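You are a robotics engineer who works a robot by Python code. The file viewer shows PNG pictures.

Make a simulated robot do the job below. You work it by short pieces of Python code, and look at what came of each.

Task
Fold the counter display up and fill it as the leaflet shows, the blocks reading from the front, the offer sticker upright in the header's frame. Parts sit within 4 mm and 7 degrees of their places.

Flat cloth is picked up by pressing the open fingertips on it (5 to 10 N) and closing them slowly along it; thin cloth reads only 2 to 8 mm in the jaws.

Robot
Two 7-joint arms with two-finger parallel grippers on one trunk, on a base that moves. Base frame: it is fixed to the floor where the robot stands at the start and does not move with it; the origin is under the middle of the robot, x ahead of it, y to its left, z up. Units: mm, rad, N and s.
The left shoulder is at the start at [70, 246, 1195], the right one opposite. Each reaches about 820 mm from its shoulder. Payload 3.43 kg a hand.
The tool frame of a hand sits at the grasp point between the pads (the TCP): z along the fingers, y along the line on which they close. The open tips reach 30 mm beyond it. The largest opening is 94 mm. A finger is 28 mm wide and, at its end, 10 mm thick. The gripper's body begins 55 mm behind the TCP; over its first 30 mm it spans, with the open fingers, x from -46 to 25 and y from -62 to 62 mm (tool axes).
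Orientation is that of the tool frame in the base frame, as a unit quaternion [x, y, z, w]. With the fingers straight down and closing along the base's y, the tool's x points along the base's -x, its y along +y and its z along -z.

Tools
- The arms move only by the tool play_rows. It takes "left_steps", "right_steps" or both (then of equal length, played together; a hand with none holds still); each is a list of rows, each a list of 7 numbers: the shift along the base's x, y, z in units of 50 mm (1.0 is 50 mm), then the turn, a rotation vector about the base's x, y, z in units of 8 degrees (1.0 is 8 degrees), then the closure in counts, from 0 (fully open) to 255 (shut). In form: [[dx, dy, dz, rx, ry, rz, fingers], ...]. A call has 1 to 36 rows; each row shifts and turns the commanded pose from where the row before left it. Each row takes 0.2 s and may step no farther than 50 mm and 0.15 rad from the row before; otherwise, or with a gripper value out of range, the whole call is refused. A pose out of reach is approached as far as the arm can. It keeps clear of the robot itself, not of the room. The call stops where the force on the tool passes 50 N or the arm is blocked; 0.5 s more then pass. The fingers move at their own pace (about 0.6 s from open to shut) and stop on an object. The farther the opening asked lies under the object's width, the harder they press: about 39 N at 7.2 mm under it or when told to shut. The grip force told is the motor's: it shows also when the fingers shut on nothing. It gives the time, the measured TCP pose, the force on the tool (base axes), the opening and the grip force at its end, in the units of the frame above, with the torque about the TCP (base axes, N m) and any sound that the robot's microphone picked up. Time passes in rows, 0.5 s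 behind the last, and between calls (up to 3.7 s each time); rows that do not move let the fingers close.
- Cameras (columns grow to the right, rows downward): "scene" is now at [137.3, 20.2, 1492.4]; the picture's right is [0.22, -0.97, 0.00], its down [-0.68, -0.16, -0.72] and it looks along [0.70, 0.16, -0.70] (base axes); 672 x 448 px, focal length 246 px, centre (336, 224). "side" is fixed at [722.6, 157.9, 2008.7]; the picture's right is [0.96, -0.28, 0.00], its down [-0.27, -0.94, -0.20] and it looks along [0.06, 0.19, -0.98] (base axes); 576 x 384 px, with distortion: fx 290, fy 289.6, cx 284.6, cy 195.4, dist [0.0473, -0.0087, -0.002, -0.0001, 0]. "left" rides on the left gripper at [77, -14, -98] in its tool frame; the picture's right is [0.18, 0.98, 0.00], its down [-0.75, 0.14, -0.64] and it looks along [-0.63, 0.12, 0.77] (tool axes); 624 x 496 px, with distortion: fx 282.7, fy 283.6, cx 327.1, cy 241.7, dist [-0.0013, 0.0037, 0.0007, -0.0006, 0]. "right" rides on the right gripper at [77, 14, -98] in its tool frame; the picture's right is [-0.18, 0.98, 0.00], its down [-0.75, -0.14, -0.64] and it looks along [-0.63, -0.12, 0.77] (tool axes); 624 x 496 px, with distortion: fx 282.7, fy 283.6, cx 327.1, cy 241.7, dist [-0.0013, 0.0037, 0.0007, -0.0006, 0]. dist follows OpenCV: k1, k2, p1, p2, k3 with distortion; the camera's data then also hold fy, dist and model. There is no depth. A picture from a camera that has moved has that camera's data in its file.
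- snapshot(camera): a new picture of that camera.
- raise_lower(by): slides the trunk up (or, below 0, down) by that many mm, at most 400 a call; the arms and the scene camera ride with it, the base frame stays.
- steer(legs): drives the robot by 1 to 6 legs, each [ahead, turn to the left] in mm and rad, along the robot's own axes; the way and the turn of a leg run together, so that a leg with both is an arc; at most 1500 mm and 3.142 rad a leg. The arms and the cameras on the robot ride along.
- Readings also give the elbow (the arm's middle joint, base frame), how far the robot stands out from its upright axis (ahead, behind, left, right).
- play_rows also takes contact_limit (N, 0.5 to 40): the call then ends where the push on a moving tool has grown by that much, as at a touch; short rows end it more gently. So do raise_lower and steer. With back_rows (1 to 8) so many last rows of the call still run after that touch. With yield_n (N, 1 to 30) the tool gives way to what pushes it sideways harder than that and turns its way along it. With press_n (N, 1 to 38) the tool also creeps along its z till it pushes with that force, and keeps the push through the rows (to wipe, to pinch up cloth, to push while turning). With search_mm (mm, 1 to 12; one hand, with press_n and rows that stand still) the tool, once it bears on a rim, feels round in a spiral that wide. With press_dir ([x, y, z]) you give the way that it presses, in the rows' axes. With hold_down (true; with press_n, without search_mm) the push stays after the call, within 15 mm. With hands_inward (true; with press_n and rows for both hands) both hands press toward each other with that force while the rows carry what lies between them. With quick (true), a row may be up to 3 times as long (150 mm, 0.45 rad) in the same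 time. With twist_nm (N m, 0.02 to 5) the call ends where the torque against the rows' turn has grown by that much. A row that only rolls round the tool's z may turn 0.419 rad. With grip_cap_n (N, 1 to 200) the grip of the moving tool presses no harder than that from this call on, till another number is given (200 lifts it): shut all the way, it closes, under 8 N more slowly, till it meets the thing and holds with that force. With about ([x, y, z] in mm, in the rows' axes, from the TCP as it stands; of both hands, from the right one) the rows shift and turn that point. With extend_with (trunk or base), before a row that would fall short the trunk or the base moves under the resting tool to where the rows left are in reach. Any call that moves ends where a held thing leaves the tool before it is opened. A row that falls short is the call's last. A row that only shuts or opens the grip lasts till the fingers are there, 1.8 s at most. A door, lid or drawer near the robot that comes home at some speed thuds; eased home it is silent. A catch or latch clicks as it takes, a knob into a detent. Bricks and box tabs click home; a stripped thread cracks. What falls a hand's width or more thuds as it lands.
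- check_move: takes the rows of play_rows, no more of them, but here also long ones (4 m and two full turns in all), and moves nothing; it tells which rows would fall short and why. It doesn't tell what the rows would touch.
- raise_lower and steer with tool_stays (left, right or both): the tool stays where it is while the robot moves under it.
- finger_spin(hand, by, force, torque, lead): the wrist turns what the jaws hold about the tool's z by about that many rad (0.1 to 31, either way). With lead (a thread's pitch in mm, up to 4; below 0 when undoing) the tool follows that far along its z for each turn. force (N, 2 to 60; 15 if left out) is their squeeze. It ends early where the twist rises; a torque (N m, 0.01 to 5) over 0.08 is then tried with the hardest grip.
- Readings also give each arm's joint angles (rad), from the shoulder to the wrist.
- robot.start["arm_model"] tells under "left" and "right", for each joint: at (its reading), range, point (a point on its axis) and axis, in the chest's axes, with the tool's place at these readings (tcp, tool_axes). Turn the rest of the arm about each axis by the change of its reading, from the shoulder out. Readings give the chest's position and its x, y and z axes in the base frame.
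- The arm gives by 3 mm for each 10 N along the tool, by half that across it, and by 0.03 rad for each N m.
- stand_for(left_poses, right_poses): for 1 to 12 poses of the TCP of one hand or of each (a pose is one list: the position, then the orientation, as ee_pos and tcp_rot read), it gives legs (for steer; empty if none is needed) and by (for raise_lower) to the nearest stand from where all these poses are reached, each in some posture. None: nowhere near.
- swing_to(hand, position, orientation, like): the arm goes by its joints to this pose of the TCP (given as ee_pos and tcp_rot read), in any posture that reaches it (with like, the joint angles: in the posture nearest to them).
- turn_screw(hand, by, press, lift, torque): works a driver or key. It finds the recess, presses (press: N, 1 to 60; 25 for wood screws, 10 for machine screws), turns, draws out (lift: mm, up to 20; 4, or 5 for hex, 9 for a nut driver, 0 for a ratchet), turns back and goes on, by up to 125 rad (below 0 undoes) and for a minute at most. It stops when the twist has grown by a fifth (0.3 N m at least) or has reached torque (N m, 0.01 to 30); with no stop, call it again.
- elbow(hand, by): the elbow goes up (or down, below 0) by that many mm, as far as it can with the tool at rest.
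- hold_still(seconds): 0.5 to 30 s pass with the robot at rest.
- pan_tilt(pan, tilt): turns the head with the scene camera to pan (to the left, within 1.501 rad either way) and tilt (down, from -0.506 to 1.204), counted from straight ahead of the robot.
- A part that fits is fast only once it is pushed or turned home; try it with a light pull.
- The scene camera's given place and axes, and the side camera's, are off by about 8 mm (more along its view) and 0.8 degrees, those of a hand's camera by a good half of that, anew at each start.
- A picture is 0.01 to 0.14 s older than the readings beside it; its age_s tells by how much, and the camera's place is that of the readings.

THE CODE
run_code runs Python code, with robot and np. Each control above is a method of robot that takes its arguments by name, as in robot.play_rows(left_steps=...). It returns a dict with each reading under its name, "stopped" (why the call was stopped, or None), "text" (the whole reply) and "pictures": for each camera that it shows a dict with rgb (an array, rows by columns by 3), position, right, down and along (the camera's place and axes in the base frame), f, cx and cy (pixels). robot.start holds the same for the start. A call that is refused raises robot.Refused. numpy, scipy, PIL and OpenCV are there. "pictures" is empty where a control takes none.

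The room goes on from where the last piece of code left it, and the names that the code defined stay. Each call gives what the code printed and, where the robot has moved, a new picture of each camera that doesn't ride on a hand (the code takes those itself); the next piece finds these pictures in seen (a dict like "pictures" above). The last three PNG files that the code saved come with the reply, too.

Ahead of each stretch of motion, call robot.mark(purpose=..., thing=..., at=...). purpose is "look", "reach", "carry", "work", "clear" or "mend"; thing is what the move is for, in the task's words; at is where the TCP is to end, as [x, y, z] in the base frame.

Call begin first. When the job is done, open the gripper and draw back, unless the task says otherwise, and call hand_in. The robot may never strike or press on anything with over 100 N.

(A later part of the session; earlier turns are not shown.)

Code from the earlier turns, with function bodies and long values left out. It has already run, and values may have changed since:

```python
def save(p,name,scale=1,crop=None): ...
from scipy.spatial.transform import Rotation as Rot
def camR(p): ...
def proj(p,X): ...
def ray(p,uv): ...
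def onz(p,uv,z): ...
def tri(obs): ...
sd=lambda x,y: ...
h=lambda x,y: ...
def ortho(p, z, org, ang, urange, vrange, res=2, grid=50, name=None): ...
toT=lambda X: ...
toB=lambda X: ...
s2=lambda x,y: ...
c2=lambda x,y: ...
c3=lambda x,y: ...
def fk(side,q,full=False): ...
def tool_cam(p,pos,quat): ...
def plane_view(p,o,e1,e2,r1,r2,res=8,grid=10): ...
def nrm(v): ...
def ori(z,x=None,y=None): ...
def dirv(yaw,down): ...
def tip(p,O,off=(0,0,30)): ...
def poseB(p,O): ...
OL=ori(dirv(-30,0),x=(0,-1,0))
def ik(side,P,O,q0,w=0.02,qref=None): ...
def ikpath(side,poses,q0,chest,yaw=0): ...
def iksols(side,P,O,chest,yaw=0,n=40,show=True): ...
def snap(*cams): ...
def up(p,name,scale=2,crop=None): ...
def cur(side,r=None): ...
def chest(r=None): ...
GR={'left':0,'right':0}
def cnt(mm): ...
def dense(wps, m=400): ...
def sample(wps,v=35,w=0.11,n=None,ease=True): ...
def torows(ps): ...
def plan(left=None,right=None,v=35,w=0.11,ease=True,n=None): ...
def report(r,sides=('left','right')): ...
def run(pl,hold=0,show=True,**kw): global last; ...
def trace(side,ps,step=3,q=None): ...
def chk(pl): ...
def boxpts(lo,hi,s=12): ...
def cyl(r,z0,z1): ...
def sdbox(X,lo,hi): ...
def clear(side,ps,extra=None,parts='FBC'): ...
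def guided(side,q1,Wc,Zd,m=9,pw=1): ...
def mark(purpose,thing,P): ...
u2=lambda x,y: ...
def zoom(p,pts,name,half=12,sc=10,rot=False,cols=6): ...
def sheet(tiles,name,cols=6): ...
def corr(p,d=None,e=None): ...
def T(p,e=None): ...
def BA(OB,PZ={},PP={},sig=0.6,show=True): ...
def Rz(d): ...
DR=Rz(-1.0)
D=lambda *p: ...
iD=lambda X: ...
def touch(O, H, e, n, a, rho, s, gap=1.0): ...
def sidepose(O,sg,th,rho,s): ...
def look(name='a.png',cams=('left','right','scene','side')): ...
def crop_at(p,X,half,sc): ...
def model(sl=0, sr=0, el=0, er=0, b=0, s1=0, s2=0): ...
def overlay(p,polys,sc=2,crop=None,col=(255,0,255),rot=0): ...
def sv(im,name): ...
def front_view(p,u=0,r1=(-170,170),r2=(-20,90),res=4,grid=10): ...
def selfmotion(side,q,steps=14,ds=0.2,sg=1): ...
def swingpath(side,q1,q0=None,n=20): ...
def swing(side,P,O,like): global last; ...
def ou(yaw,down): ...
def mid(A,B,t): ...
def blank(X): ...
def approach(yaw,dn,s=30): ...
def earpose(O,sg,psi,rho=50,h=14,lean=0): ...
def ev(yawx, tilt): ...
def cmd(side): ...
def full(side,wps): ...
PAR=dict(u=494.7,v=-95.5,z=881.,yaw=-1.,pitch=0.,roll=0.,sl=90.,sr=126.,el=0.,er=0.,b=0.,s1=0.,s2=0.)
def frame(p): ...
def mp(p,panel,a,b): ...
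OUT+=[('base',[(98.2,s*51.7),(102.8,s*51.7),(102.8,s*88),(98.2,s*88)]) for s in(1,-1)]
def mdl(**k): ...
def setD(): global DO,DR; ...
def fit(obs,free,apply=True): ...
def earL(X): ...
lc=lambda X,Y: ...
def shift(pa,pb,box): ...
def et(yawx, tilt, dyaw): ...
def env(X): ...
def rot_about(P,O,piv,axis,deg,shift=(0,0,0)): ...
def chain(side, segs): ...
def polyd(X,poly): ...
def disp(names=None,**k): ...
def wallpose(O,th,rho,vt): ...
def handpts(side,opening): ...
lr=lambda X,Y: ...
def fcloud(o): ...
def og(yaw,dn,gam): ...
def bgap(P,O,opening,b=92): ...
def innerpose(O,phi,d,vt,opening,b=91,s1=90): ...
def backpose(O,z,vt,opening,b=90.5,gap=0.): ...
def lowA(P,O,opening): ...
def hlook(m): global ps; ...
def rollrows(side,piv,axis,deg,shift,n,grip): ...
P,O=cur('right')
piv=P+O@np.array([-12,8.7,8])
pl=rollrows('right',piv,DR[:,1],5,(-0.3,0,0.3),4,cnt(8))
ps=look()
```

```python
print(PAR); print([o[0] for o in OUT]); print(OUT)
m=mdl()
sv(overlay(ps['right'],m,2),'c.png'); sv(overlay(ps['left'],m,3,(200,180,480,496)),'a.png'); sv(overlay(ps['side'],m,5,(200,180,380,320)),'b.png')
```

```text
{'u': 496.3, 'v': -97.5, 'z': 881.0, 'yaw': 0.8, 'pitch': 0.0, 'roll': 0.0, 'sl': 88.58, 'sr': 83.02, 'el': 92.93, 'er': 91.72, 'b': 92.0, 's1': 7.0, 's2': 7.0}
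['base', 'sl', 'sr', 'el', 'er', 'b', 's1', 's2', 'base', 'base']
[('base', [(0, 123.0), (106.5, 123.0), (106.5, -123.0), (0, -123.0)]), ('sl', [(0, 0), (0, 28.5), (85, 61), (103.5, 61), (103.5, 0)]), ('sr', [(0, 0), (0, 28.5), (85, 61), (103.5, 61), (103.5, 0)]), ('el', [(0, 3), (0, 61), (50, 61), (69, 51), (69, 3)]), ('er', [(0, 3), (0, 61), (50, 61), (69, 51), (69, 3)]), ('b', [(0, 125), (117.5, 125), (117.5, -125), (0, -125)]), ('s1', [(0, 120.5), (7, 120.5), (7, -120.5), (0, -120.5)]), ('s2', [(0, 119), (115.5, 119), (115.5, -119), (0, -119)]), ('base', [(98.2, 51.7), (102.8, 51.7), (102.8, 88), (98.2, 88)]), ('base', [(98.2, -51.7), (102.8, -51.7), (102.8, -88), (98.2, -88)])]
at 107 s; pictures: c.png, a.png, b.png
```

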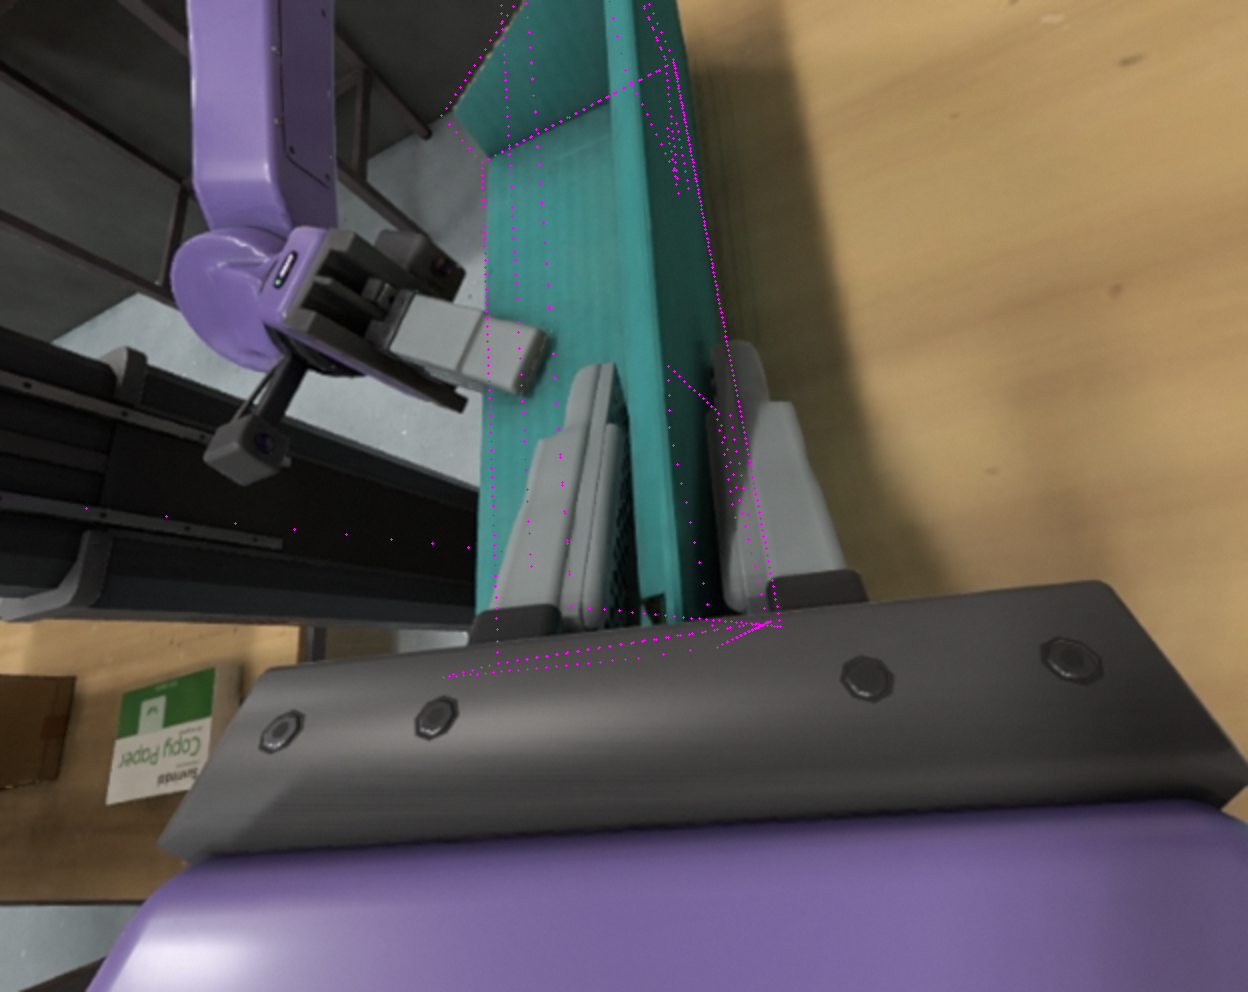

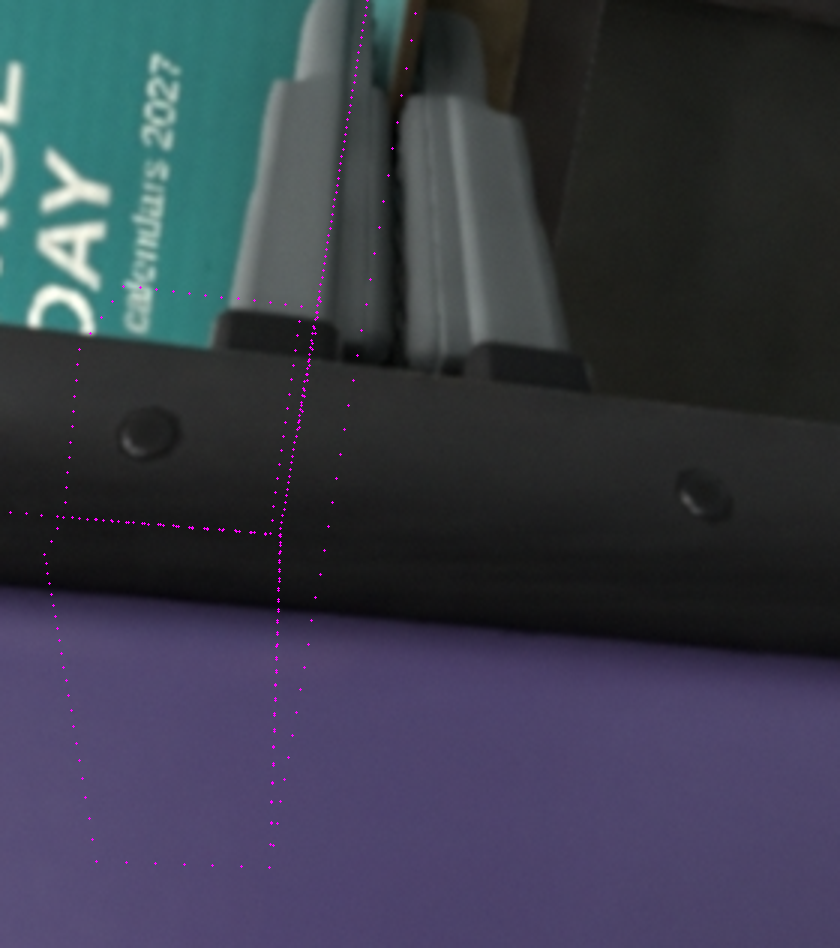

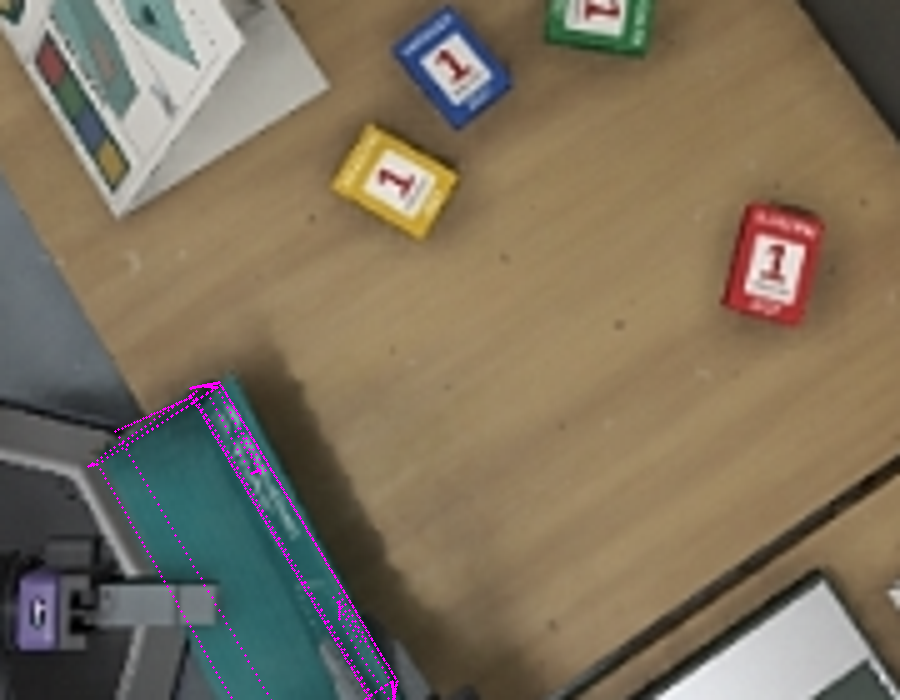

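```python
PAR.update(b=86.5,s1=125,s2=42); m=mdl()
print(iD(np.array([mp(PAR,'s2',a,0) for a in (0,115.5,118.5)])))
sv(overlay(ps['right'],m,2),'c.png'); sv(overlay(ps['left'],m,3,(130,0,400,300),rot=-1),'a.png'); sv(overlay(ps['scene'],m,5,(330,290,490,400)),'b.png')
```

```text
[[107.7  -0.  113.6]
 [ 74.9   0.    2.9]
 [ 74.    0.    0. ]]
at 107 s; pictures: c.png, a.png, b.png
```

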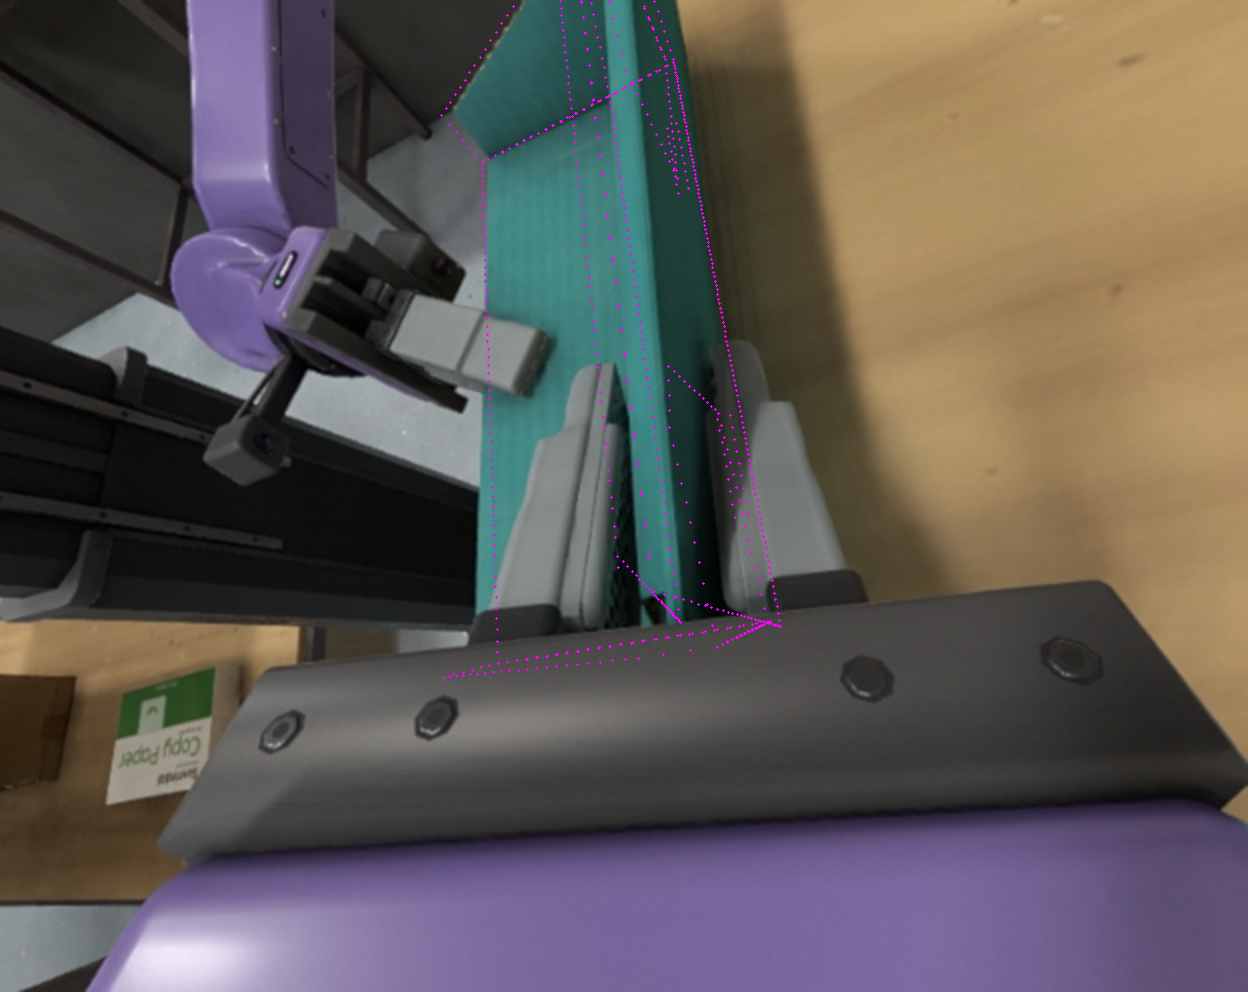

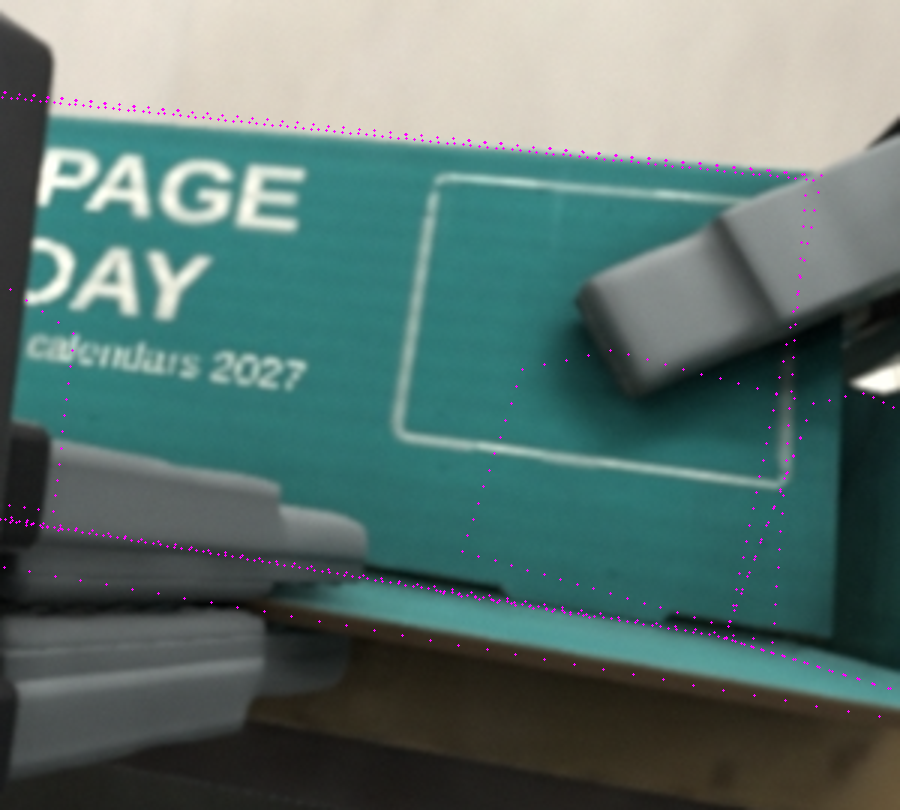

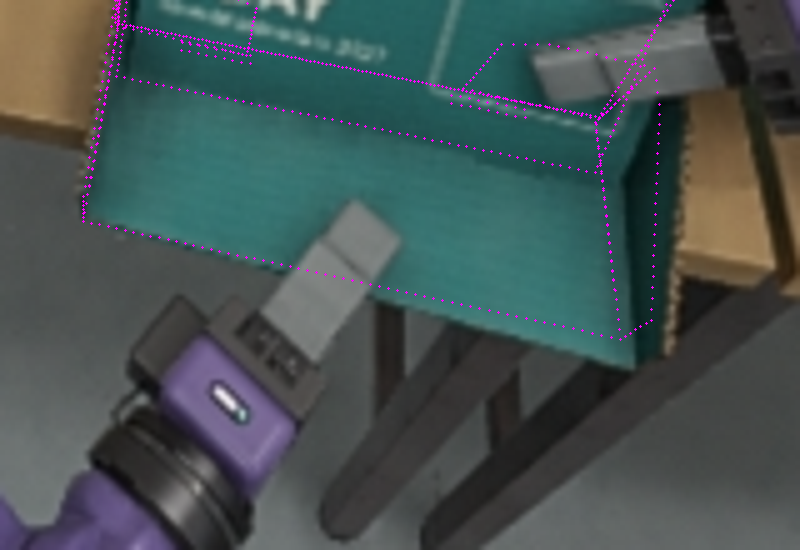

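```python
L3=lambda x,y:np.array([130+(y+.5)/3-.5,(899-x+.5)/3-.5]); S5=lambda x,y:np.array([330+(x+.5)/5-.5,290+(y+.5)/5-.5])
R_,L_,S_=ps['right'],ps['left'],ps['scene']
obs=[(R_,'base',(0,122),h(488,158)),(R_,'sl',(0,28.5),h(452,112)),(R_,'base',[(0,120),(0,-120)],h(476,600)),
 (R_,'b',[(0,120),(0,-120)],h(686,60)),(R_,'b',[(0,120),(0,-120)],h(726,335)),
 (R_,'b',[(118,120),(118,-120)],h(631,0)),(R_,'b',[(118,120),(118,-120)],h(683,620)),
 (R_,'s2',[(0,120),(0,-120)],h(606,0)),(R_,'s2',[(0,120),(0,-120)],h(640,590)),
 (L_,'s2',[(-1,120),(-1,-120)],L3(55,114)),(L_,'s2',[(-1,120),(-1,-120)],L3(780,173)),
 (L_,'s2',[(0,-119),(115,-119)],L3(843,320)),(L_,'s2',(115.5,-119),L3(833,634)),(L_,'s2',(115.5,-52.5),L3(500,587)),(L_,'s2',(115.5,-87.5),L3(668,612)),
 (L_,'base',[(0,120),(0,-120)],L3(300,610)),(L_,'base',[(0,120),(0,-120)],L3(890,712)),
 (S_,'base',(0,123),S5(88,222)),(S_,'base',(0,-123),S5(636,368)),(S_,'sr',(0,28.5),S5(672,352))]
fit(obs,['u','v','z','yaw','roll','pitch','b','s1','s2','sl','sr'])
m=mdl(); print(iD(np.array([mp(PAR,'s2',a,0) for a in (0,115.5,118.5)])))
sv(overlay(ps['right'],m,2),'c.png'); sv(overlay(ps['left'],m,3,(130,0,400,300),rot=-1),'a.png'); sv(overlay(ps['scene'],m,5,(330,260,490,400)),'b.png')
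```

```text
{'u': 495.62, 'v': -100.5, 'z': 883.06, 'yaw': -2.73, 'roll': 0.25, 'pitch': -0.36, 'b': 81.24, 's1': 120.31, 's2': 47.68, 'sl': 91.63, 'sr': 74.4} res [ 0.9  0.8 -1.1 -0.   1.7  1.3 -2.7  0.8 -0.3 -1.  -0.3 -1.3 -1.4 -0.9  0.9  1.4 -1.5 -1.6 -0.6 -0.7  1.1 -0.4  0.8 -1.6 -0.4 -0.8  0.3 -0.6]
[[117.9   0.  113.6]
 [ 76.9  -0.    5.6]
 [ 75.9   0.    2.8]]
at 107 s; pictures: c.png, a.png, b.png
```

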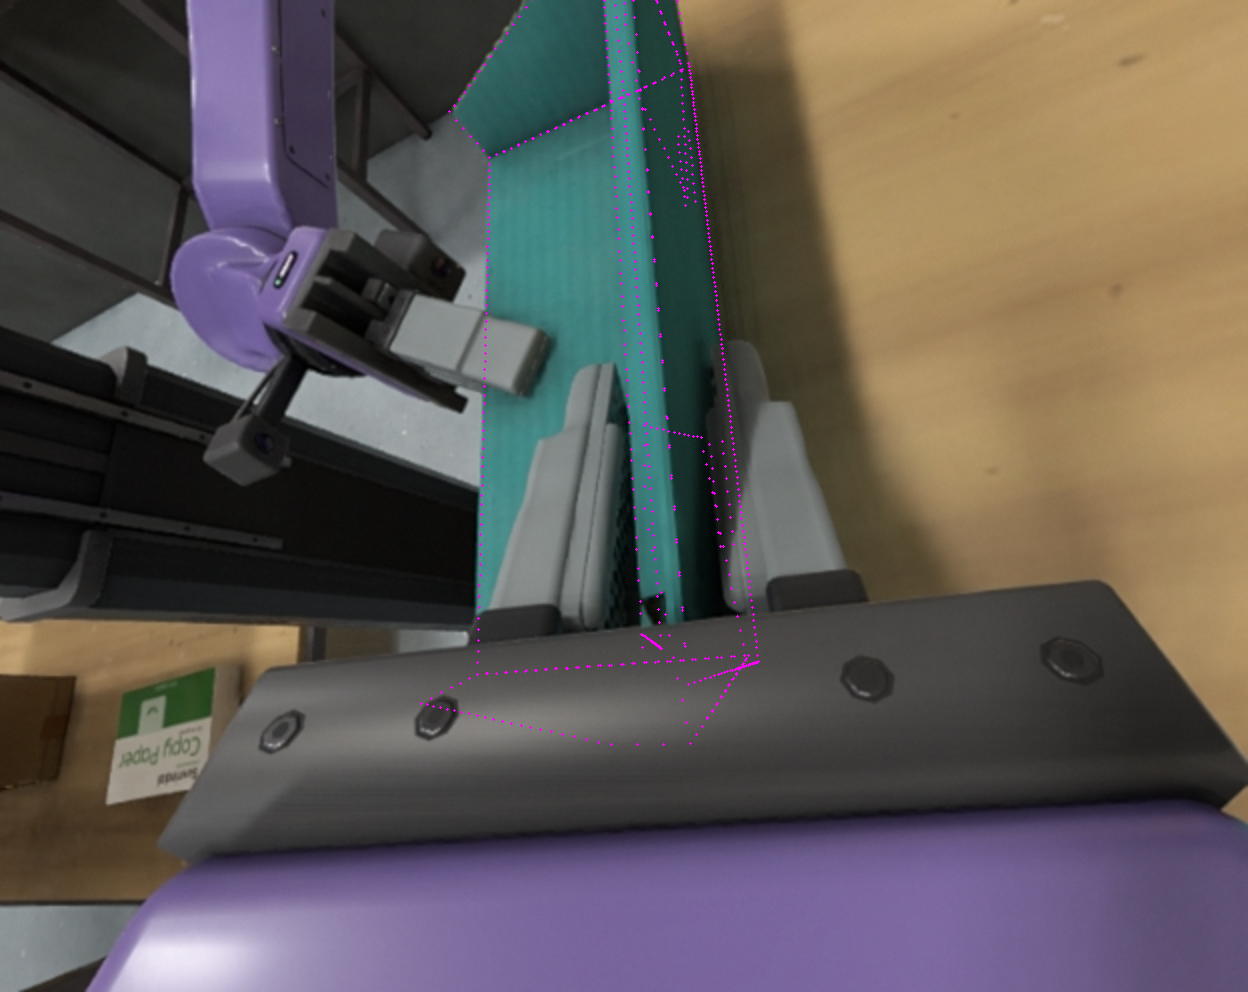

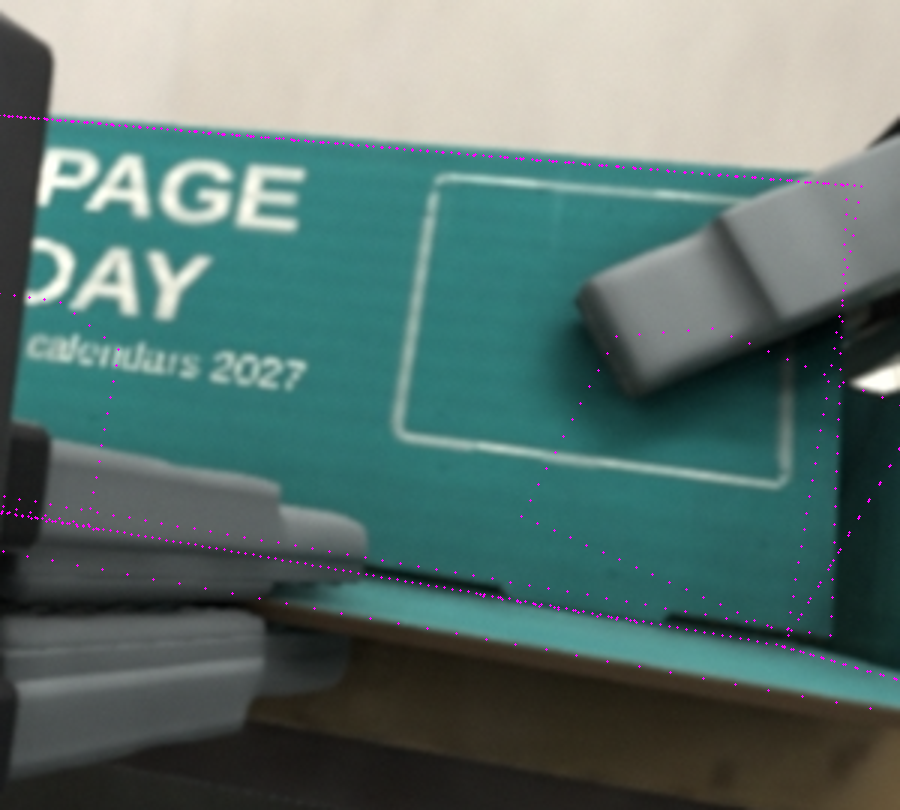

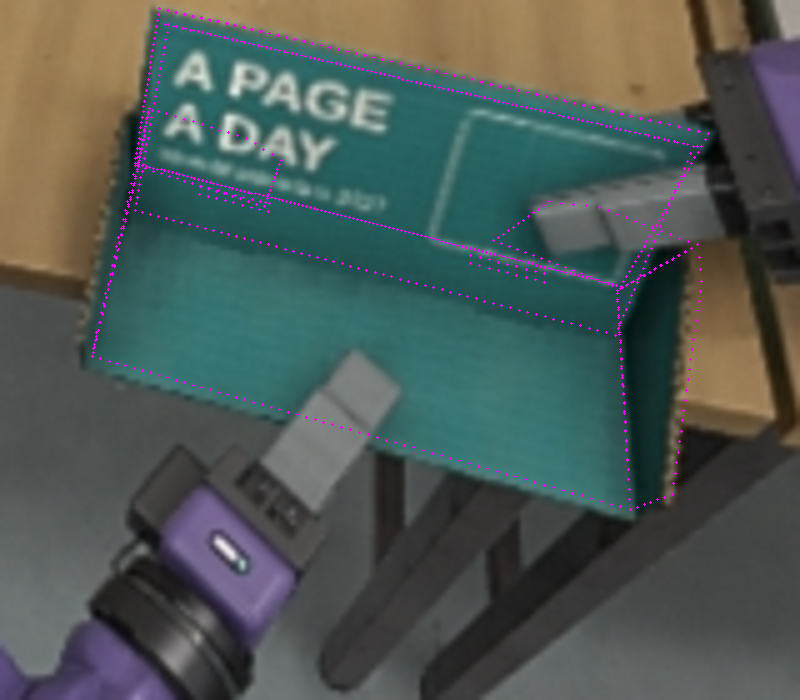

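```python
PAR.update(z=881.5,pitch=0.,roll=0.,sr=80.,sl=89.); fit(obs,['u','v','yaw','b','s1','s2'])
def wall(p,pan):
    H=mp(p,pan,0,0); e=nrm(mp(p,pan,100,0)-H); ev_=DR[:,1]; n=np.cross(ev_,e)
    return H,e,n*np.sign(n@DR[:,0])      # n points backwards
def gaps(P,O,op,p=None):
    p=p or PAR; A,B=fcloud(op); A=P+A@O.T; B=P+B@O.T     # A: +y finger = back, B: front
    H,e,n=wall(p,'s2'); k=((B-H)@e>0)&(iD(B)[:,1]>-120); gf=-((B[k]-H)@n).max()-1
    H,e,n=wall(p,'b'); k=((A-H)@e<118.5)&(iD(A)[:,1]>-126); gb=((A[k]-H)@n).min()-1 if k.any() else np.nan
    return round(gf,1),round(gb,1)
P,O=cur('right'); print(gaps(P,O,21.4), iD(P+O@[0,-10.7,30]), iD(P+O@[0,10.7,30]))
print(iD(np.array([mp(PAR,'s2',a,0) for a in (0,115.5,118.5)])), iD(cur('left')[0]))
```

```text
{'u': 495.46, 'v': -100.25, 'yaw': -2.63, 'b': 80.94, 's1': 118.09, 's2': 49.39} res [ 2.   2.3  0.1  0.7  2.7  1.2 -2.6  0.9 -0.1 -1.2 -0.8 -2.3 -1.5 -1.8  0.7  1.1 -1.4 -1.3 -0.7 -0.7 -2.3 -3.3  0.7 -1.4 -0.6 -0.7 -0.7 -0.8]
(np.float64(-0.8), np.float64(-2.7)) [ 94.7 -63.   62.1] [115.5 -62.4  57. ]
[[118.4   0.  113.8]
 [ 75.9   0.    6.3]
 [ 74.8   0.    3.6]] [ 1.4  8.7 -0.5]
at 107 s; pictures: none, as the robot has not moved
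```

```python
def straddle(O,zt,vt,p,gf=0.,gb=0.):
    # front fingertip's inner edge on the inner wall at height zt, back finger just touching the back wall
    H,e,n=wall(p,'s2'); a=(iD(H)[2]-zt)/-e[2]; X=H+e*a+DR[:,1]*vt
    def pose(op):
        P=X-O@np.array([0,-op/2,30.]); g=gaps(P,O,op,p)[0]; return P+n*(g-gf)
    lo,hi=10,94
    for _ in range(12):
        m_=(lo+hi)/2; g=gaps(pose(m_),O,m_,p)[1]
        if np.isnan(g) or g>gb: hi=m_
        else: lo=m_
    return pose(hi),hi
def OG(g,side=0):
    g=np.radians(g); o=DR@np.c_[[0,1,0],[np.cos(g),0,np.sin(g)],[np.sin(g),0,-np.cos(g)]]
    return Rot.from_rotvec(DR[:,0]*np.radians(side)).as_matrix()@o
P0,O0=cur('right')
pA=dict(PAR,b=82.,s1=122,s2=44); pB=dict(PAR,b=84.,s1=124,s2=42)
print(iD(mp(pA,'s2',118.5,0)),iD(mp(pB,'s2',118.5,0)))
keys=[]
for O,zt,vt,p,gf,gb in [(OG(-10,50),62,-65,pA,2,0),(OG(-6,34),60,-67,pA,2,0),(OG(2,18),52,-67,pA,2,0),(OG(13,7),37,-66,pB,1.5,0),(OG(23,2),25,-65,pB,1,0),(OG(29,0),18,-65,pB,0,0)]:
    P,op=straddle(O,zt,vt,p,gf,gb); keys.append((P,O,cnt(op))); print(iD(P),round(op,1),np.round(O[:,2],2))
    clear('right',[(P,O,cnt(op))],disp(['b','s1','s2','sr','er','base'],**p),'BC')
plR=plan(right=keys,v=14,w=0.09); chk(plR); trace('right',plR['right'])
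PL=D(8,-62,0); PL[2]=881.
print(PL)
```

```text
[72.1  0.   3.6] [72.1 -0.   2.2]
[108.6 -85.6  82.1] 29.9 [-0.1  0.8 -0.6]
right clearance {('B', 'sr'): (32.9, 0), ('B', 'er'): (32.9, 0), ('B', 'b'): (0.5, 0), ('B', 's1'): (4.2, 0), ('B', 's2'): (9.3, 0)}
[107.9 -82.8  85.5] 30.6 [-0.1  0.6 -0.8]
right clearance {('B', 'sr'): (48.3, 0), ('B', 'er'): (48.3, 0), ('B', 'b'): (6.5, 0), ('B', 's1'): (7.9, 0), ('B', 's2'): (10.7, 0)}
[107.1 -76.5  82.8] 40.9 [ 0.1  0.3 -0.9]
right clearance {('B', 'sr'): (59.3, 0), ('B', 'er'): (59.4, 0), ('B', 'b'): (7.8, 0), ('B', 's1'): (9.4, 0), ('B', 's2'): (13.3, 0)}
[103.5 -70.3  73.3] 57.3 [ 0.2  0.1 -1. ]
right clearance {('B', 'sr'): (58.0, 0), ('B', 'er'): (56.6, 0), ('B', 'b'): (9.5, 0), ('B', 's1'): (9.9, 0), ('B', 's2'): (11.7, 0), ('C', 'b'): (51.4, 0), ('C', 's1'): (51.4, 0), ('C', 's2'): (53.3, 0)}
[101.9 -66.5  67.8] 75.3 [ 0.4  0.  -0.9]
right clearance {('B', 'sr'): (53.9, 0), ('B', 'er'): (53.0, 0), ('B', 'b'): (14.9, 0), ('B', 's1'): (14.4, 0), ('B', 's2'): (14.6, 0), ('C', 'b'): (47.3, 0), ('C', 's1'): (47.3, 0), ('C', 's2'): (48.0, 0)}
[100.9 -65.   65.3] 86.5 [ 0.5 -0.  -0.9]
right clearance {('B', 'sr'): (47.3, 0), ('B', 'er'): (51.7, 0), ('B', 'b'): (17.5, 0), ('B', 's1'): (17.5, 0), ('B', 's2'): (18.0, 0), ('C', 'b'): (48.0, 0), ('C', 's1'): (47.4, 0), ('C', 's2'): (47.4, 0)}
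18 rows: every row is in reach
0 tip [ 597.1 -167.6  941. ] wrist [ 621.6 -353.2 1056.5] elbow [ 343.4 -512.  1157. ] [1.34, 1.12, 1.47, 1.71, 2.19, 1.19, -1.63] 0.0
3 tip [ 595.8 -167.9  944.5] wrist [ 627.2 -338.4 1079.9] elbow [ 350.9 -508.6 1166. ] [1.41, 1.1, 1.45, 1.72, 2.05, 1.24, -1.68] 0.0
6 tip [ 596.7 -170.5  943.1] wrist [ 617.5 -303.4 1117.2] elbow [ 358.2 -505.4 1185.5] [1.54, 1.08, 1.38, 1.82, 1.78, 1.24, -1.39] 0.0
9 tip [ 598.9 -172.2  938.3] wrist [ 601.4 -260.  1140. ] elbow [ 371.4 -496.1 1203.5] [1.66, 1.02, 1.31, 1.92, 1.5, 1.27, -1.1] 0.0
12 tip [ 601.7 -172.2  930.8] wrist [ 570.3 -217.  1143.8] elbow [ 383.1 -485.9 1216.9] [1.74, 0.96, 1.24, 2.03, 1.18, 1.3, -0.81] 0.0
15 tip [ 604.7 -171.3  922.8] wrist [ 531.5 -180.5 1130.1] elbow [ 396.5 -472.8 1225.2] [1.78, 0.89, 1.15, 2.15, 0.82, 1.36, -0.55] 0.0
18 tip [ 607.8 -170.5  920.5] wrist [ 501.3 -165.6 1113. ] elbow [ 403.2 -466.  1226.5] [1.79, 0.86, 1.09, 2.23, 0.54, 1.41, -0.38] 0.0
[ 500.6 -162.6  881. ]
at 107 s; pictures: scene, side
```

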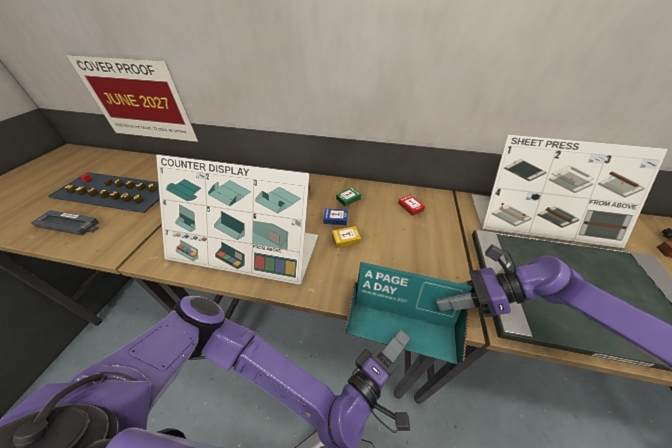

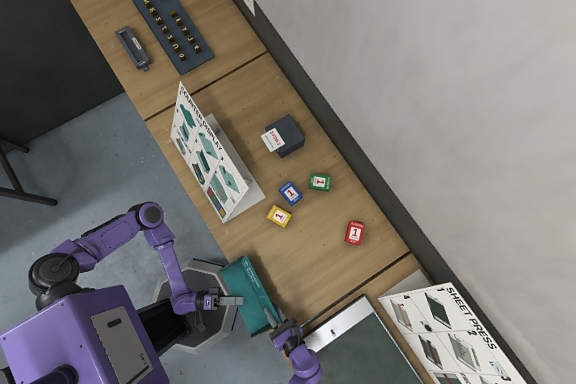

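```python
keys=[]
for O,zt,vt,p,gf,gb in [(OG(-10,52),65,-70,pA,2,0),(OG(-6,34),63,-72,pA,2,0),(OG(2,18),54,-70,pA,2,0),(OG(12,7),38,-67,pB,1.5,0),(OG(21,2),26,-65,pB,1,0),(OG(26,0),19,-65,pB,0,0)]:
    P,op=straddle(O,zt,vt,p,gf,gb); keys.append((P,O,cnt(op))); print(iD(P),round(op,1),end=' ')
    clear('right',[(P,O,cnt(op))],disp(['b','s1','s2'],**p),'B')
Pl,Ol=cur('left')
mark('reach','counter display (front edge, in line with the push)',PL)
rows=[(Pl,Ol,GR['left']),(Pl,OL,cnt(22)),(Pl+(PL-Pl)*.1,OL,cnt(22))]+[(Pl+(PL-Pl)*t,OL,cnt(22)) for t in (.4,.75,.95)]+[(PL,OL,cnt(14)),(PL,OL,255)]
r=run({'left':rows},hold=1)
```

```text
[109.3 -91.3  84.6] 29.5 right clearance {('B', 'b'): (6.8, 0), ('B', 's1'): (11.1, 0), ('B', 's2'): (15.3, 0)}
[108.7 -87.8  88.6] 29.8 right clearance {('B', 'b'): (10.6, 0), ('B', 's1'): (12.1, 0), ('B', 's2'): (15.5, 0)}
[107.5 -79.5  84.8] 40.1 right clearance {('B', 'b'): (10.5, 0), ('B', 's1'): (12.8, 0), ('B', 's2'): (16.3, 0)}
[103.6 -71.3  73.7] 55.5 right clearance {('B', 'b'): (9.8, 0), ('B', 's1'): (10.5, 0), ('B', 's2'): (12.0, 0)}
[102.6 -66.4  67.6] 72.9 right clearance {('B', 'b'): (12.9, 0), ('B', 's1'): (12.7, 0), ('B', 's2'): (13.4, 0)}
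[101.5 -65.   64. ] 81.8 right clearance {('B', 'b'): (14.2, 0), ('B', 's1'): (14.2, 0), ('B', 's2'): (14.5, 0)}
t 109.5 stopped: None
  left TCP [ 500.9 -161.6  881.4] tip [ 527.1 -176.3  881.5] z [0.872, -0.49, 0.005] x [-0.49, -0.872, -0.004] F [ 0.4 -0.3  1.3] M [-0.05, -0.01, 0.05] open 6.5 gf 39.0 q [0.75, 0.17, 1.26, 1.72, 2.63, -1.53, -2.47]
  right TCP [ 600.3 -193.1  956.5] tip [ 597.1 -167.7  940.8] z [-0.107, 0.845, -0.525] x [0.215, 0.535, 0.817] F [ 0.9 -1.1 -0.7] M [0.01, -0.05, 0.03] open 21.3 gf 33.2 q [1.34, 1.13, 1.47, 1.71, 2.19, 1.19, -1.62]
  >> left_mean force: [-0.01, 0.05, 1.24]
  >> right_mean force: [-0.06, -0.51, 0.31]
  >> left joints allow a turn about the tool's z of: [0.698, -5.934]
at 110 s; pictures: scene, side
```

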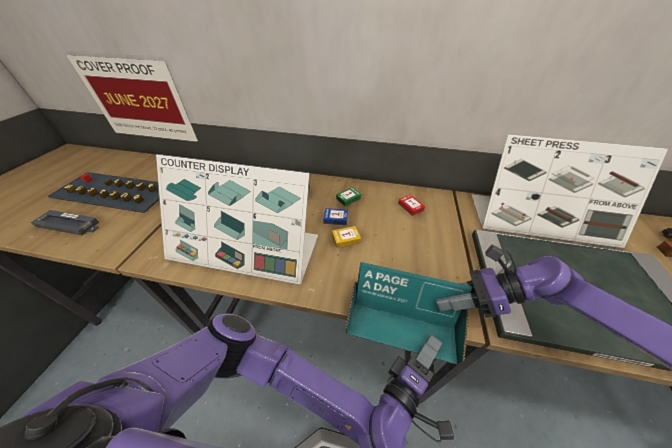

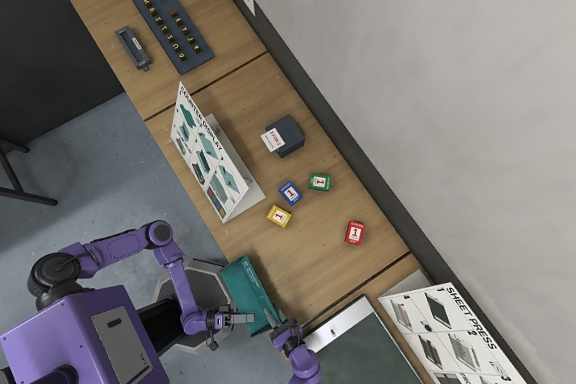

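```python
P0,O0=cur('right'); GR['right']=cnt(30)
plR=plan(right=keys,v=16,w=0.10)
plR['right']=[plR['right'][0],(P0,O0,cnt(30))]+plR['right'][1:]
mark('work','header (roll over until the tabs click)',keys[-1][0])
r=run(plR,contact_limit=14)
m=mdl(**{k:pB[k] for k in('b','s1','s2')}); ps=look()
sv(overlay(ps['right'],m,2),'c.png'); sv(overlay(ps['left'],m,3,(130,0,400,330),rot=-1),'a.png'); sv(overlay(ps['scene'],m,5,(330,240,490,400)),'b.png')
```

```text
t 113.8 stopped: None
  left TCP [ 500.8 -161.5  881.2] tip [ 527.  -176.1  881.3] z [0.873, -0.487, 0.003] x [-0.487, -0.873, -0.004] F [1.3 0.7 0.2] M [-0.01, -0.09, 0.04] open 6.5 gf 38.6 q [0.74, 0.17, 1.26, 1.71, 2.62, -1.53, -2.46]
  right TCP [ 593.2 -169.6  947.3] tip [ 606.  -170.   920.2] z [0.427, -0.014, -0.904] x [0.047, 0.999, 0.007] F [-0.2 -0.1  5.3] M [0.14, 0.4, 0.02] open 81.8 gf 3.0 q [1.78, 0.86, 1.12, 2.2, 0.64, 1.4, -0.44]
  >> right joints allow a turn about the tool's z of: [4.538, -4.189]
at 114 s; pictures: scene, side, c.png, a.png, b.png
```

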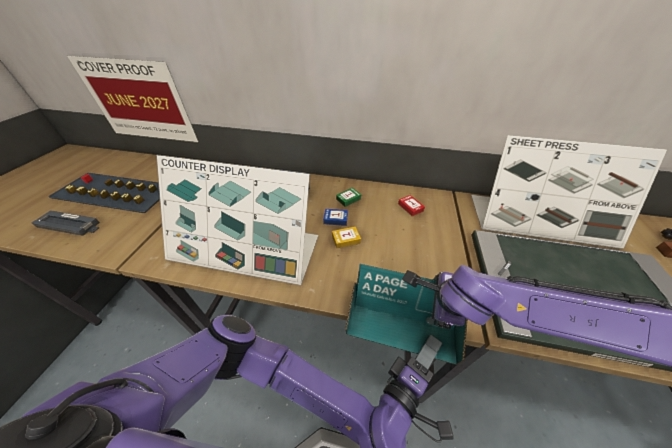

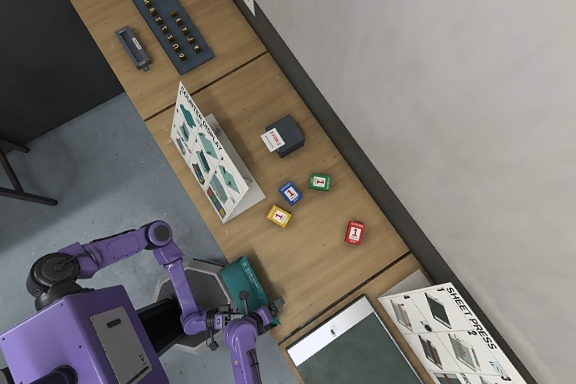

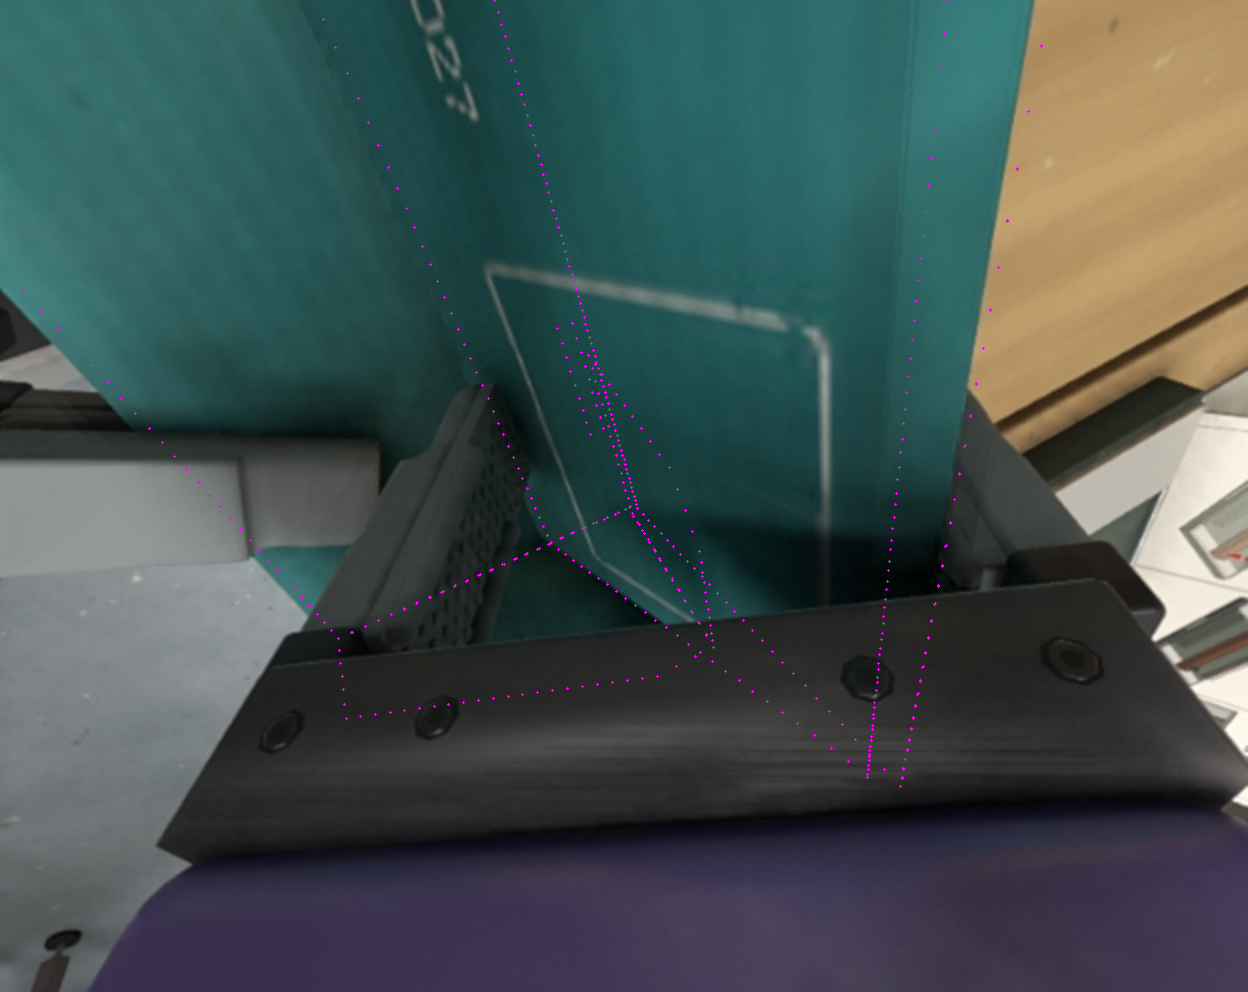

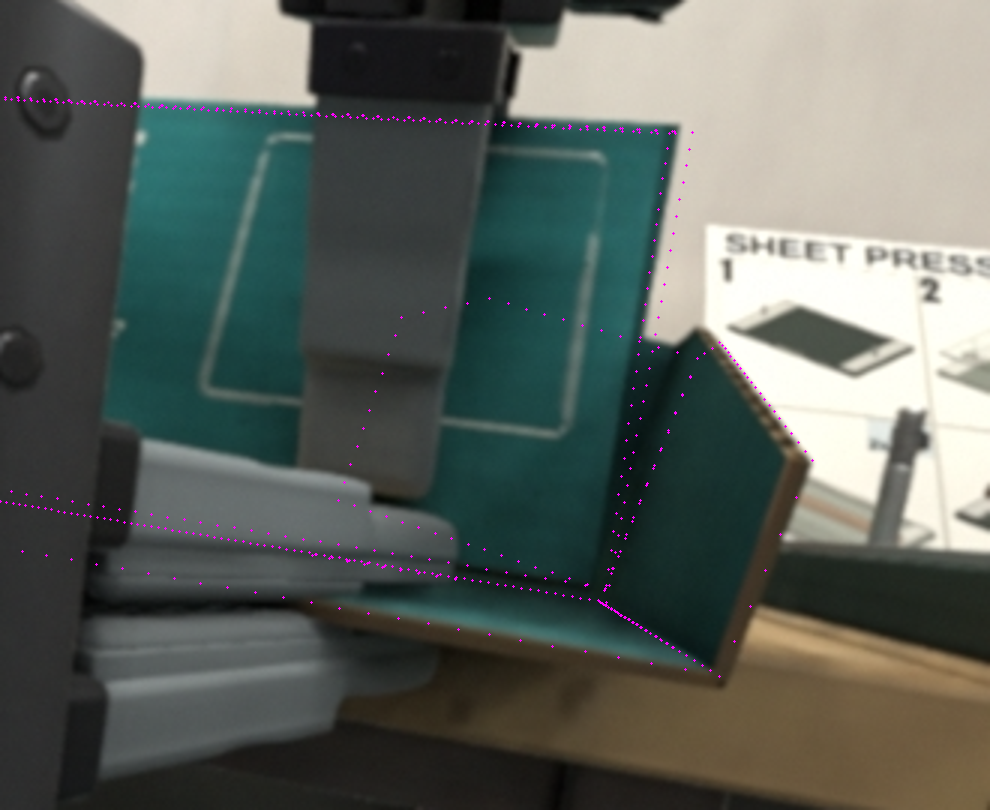

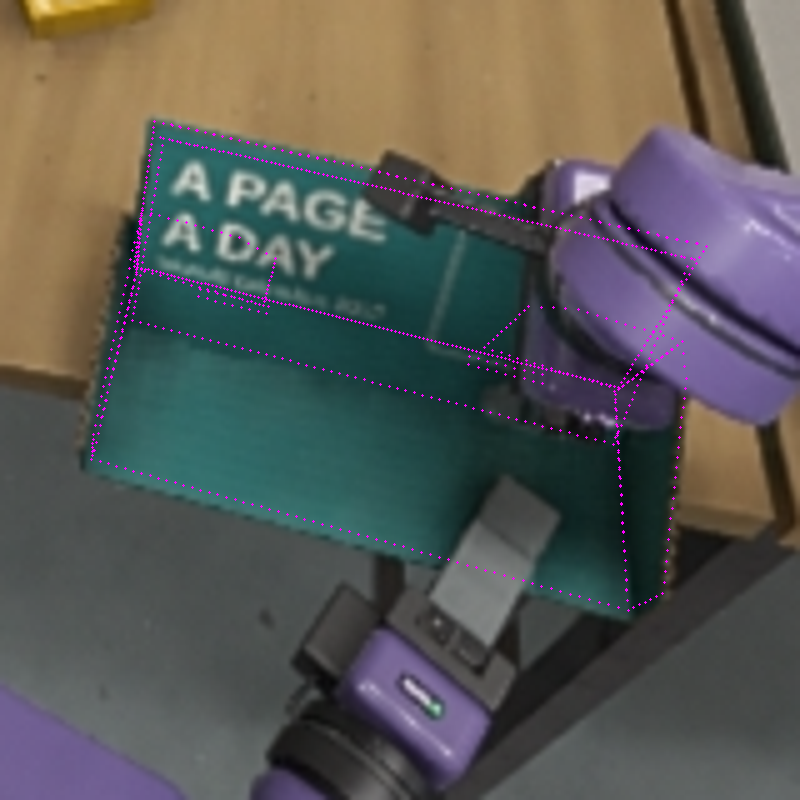

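```python
from scipy.optimize import fsolve
def hstate(ut,b,zt=1.):
    f=lambda x:(iD(mp(dict(PAR,b=b,s1=x[0],s2=x[1]),'s2',118.5,0))[[0,2]]-[ut,zt])
    x=fsolve(f,[100,75]); return dict(PAR,b=b,s1=x[0],s2=x[1])
Pc,Oc=cur('right'); out=[(Pc,Oc,GR['right'])]
for t in np.linspace(0,1,11)[1:]:
    p=hstate(73+27.5*t,84+4*t,1.5-t); O=OG(26+9*t)
    P,op=straddle(O,19+3*t,-65,p,0,1.0*t); P=P+DR[:,0]*12*min(1,1.3*t)
    out.append((P,O,cnt(op))); print(round(p['s1']),round(p['s2']),iD(P),round(op,1))
chk({'right':out})
mark('work','header (push the tabs into the slots)',out[-1][0])
r=run({'right':out},contact_limit=32)
m=mdl(b=89,s1=90,s2=91); ps=look()
sv(overlay(ps['right'],m,2),'c.png'); sv(overlay(ps['left'],m,3,(130,0,400,330),rot=-1),'a.png'); sv(overlay(ps['scene'],m,5,(330,240,490,400)),'b.png')
```

```text
117 51 [104.7 -65.   64.2] 79.8
108 61 [107.  -65.   64.4] 78.1
101 70 [109.4 -65.   64.7] 76.5
95 77 [111.8 -65.   64.9] 75.1
91 83 [114.3 -65.   65.1] 73.7
87 88 [116.7 -65.   65.3] 72.5
84 93 [119.3 -65.   65.6] 71.4
81 96 [121.3 -65.   65.7] 70.1
80 99 [122.1 -65.   65.7] 68.4
79 101 [122.8 -65.   65.7] 66.8
10 rows: every row is in reach
t 116.2 stopped: stopped in row 10 (right hand): the force on the tool changed by as much as was asked; the commanded pose now lies on the row's line, as far along as the tool got
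  left TCP [ 509.8 -161.   879. ] tip [ 536.1 -175.5  879.9] z [0.876, -0.482, 0.028] x [-0.482, -0.876, -0.015] F [-0.9 -0.1  0.5] M [0.02, -0.39, -0.11] open 6.5 gf 39.1 q [0.75, 0.16, 1.26, 1.68, 2.6, -1.52, -2.45]
  right TCP [ 599.4 -168.2  953.1] tip [ 612.2 -168.5  926. ] z [0.427, -0.009, -0.904] x [0.035, 0.999, 0.007] F [ 1.8 -0.1 10.5] M [0.32, 0.9, -0.03] open 69.2 gf 12.8 q [1.8, 0.84, 1.12, 2.17, 0.68, 1.39, -0.47]
  >> right joints allow a turn about the tool's z of: [4.538, -4.189]
  >> stopped in row 10 (right hand): the force on the tool changed by as much as was asked; the commanded pose now lies on the row's line, as far along as the tool got
at 116 s; pictures: scene, side, c.png, a.png, b.png
```

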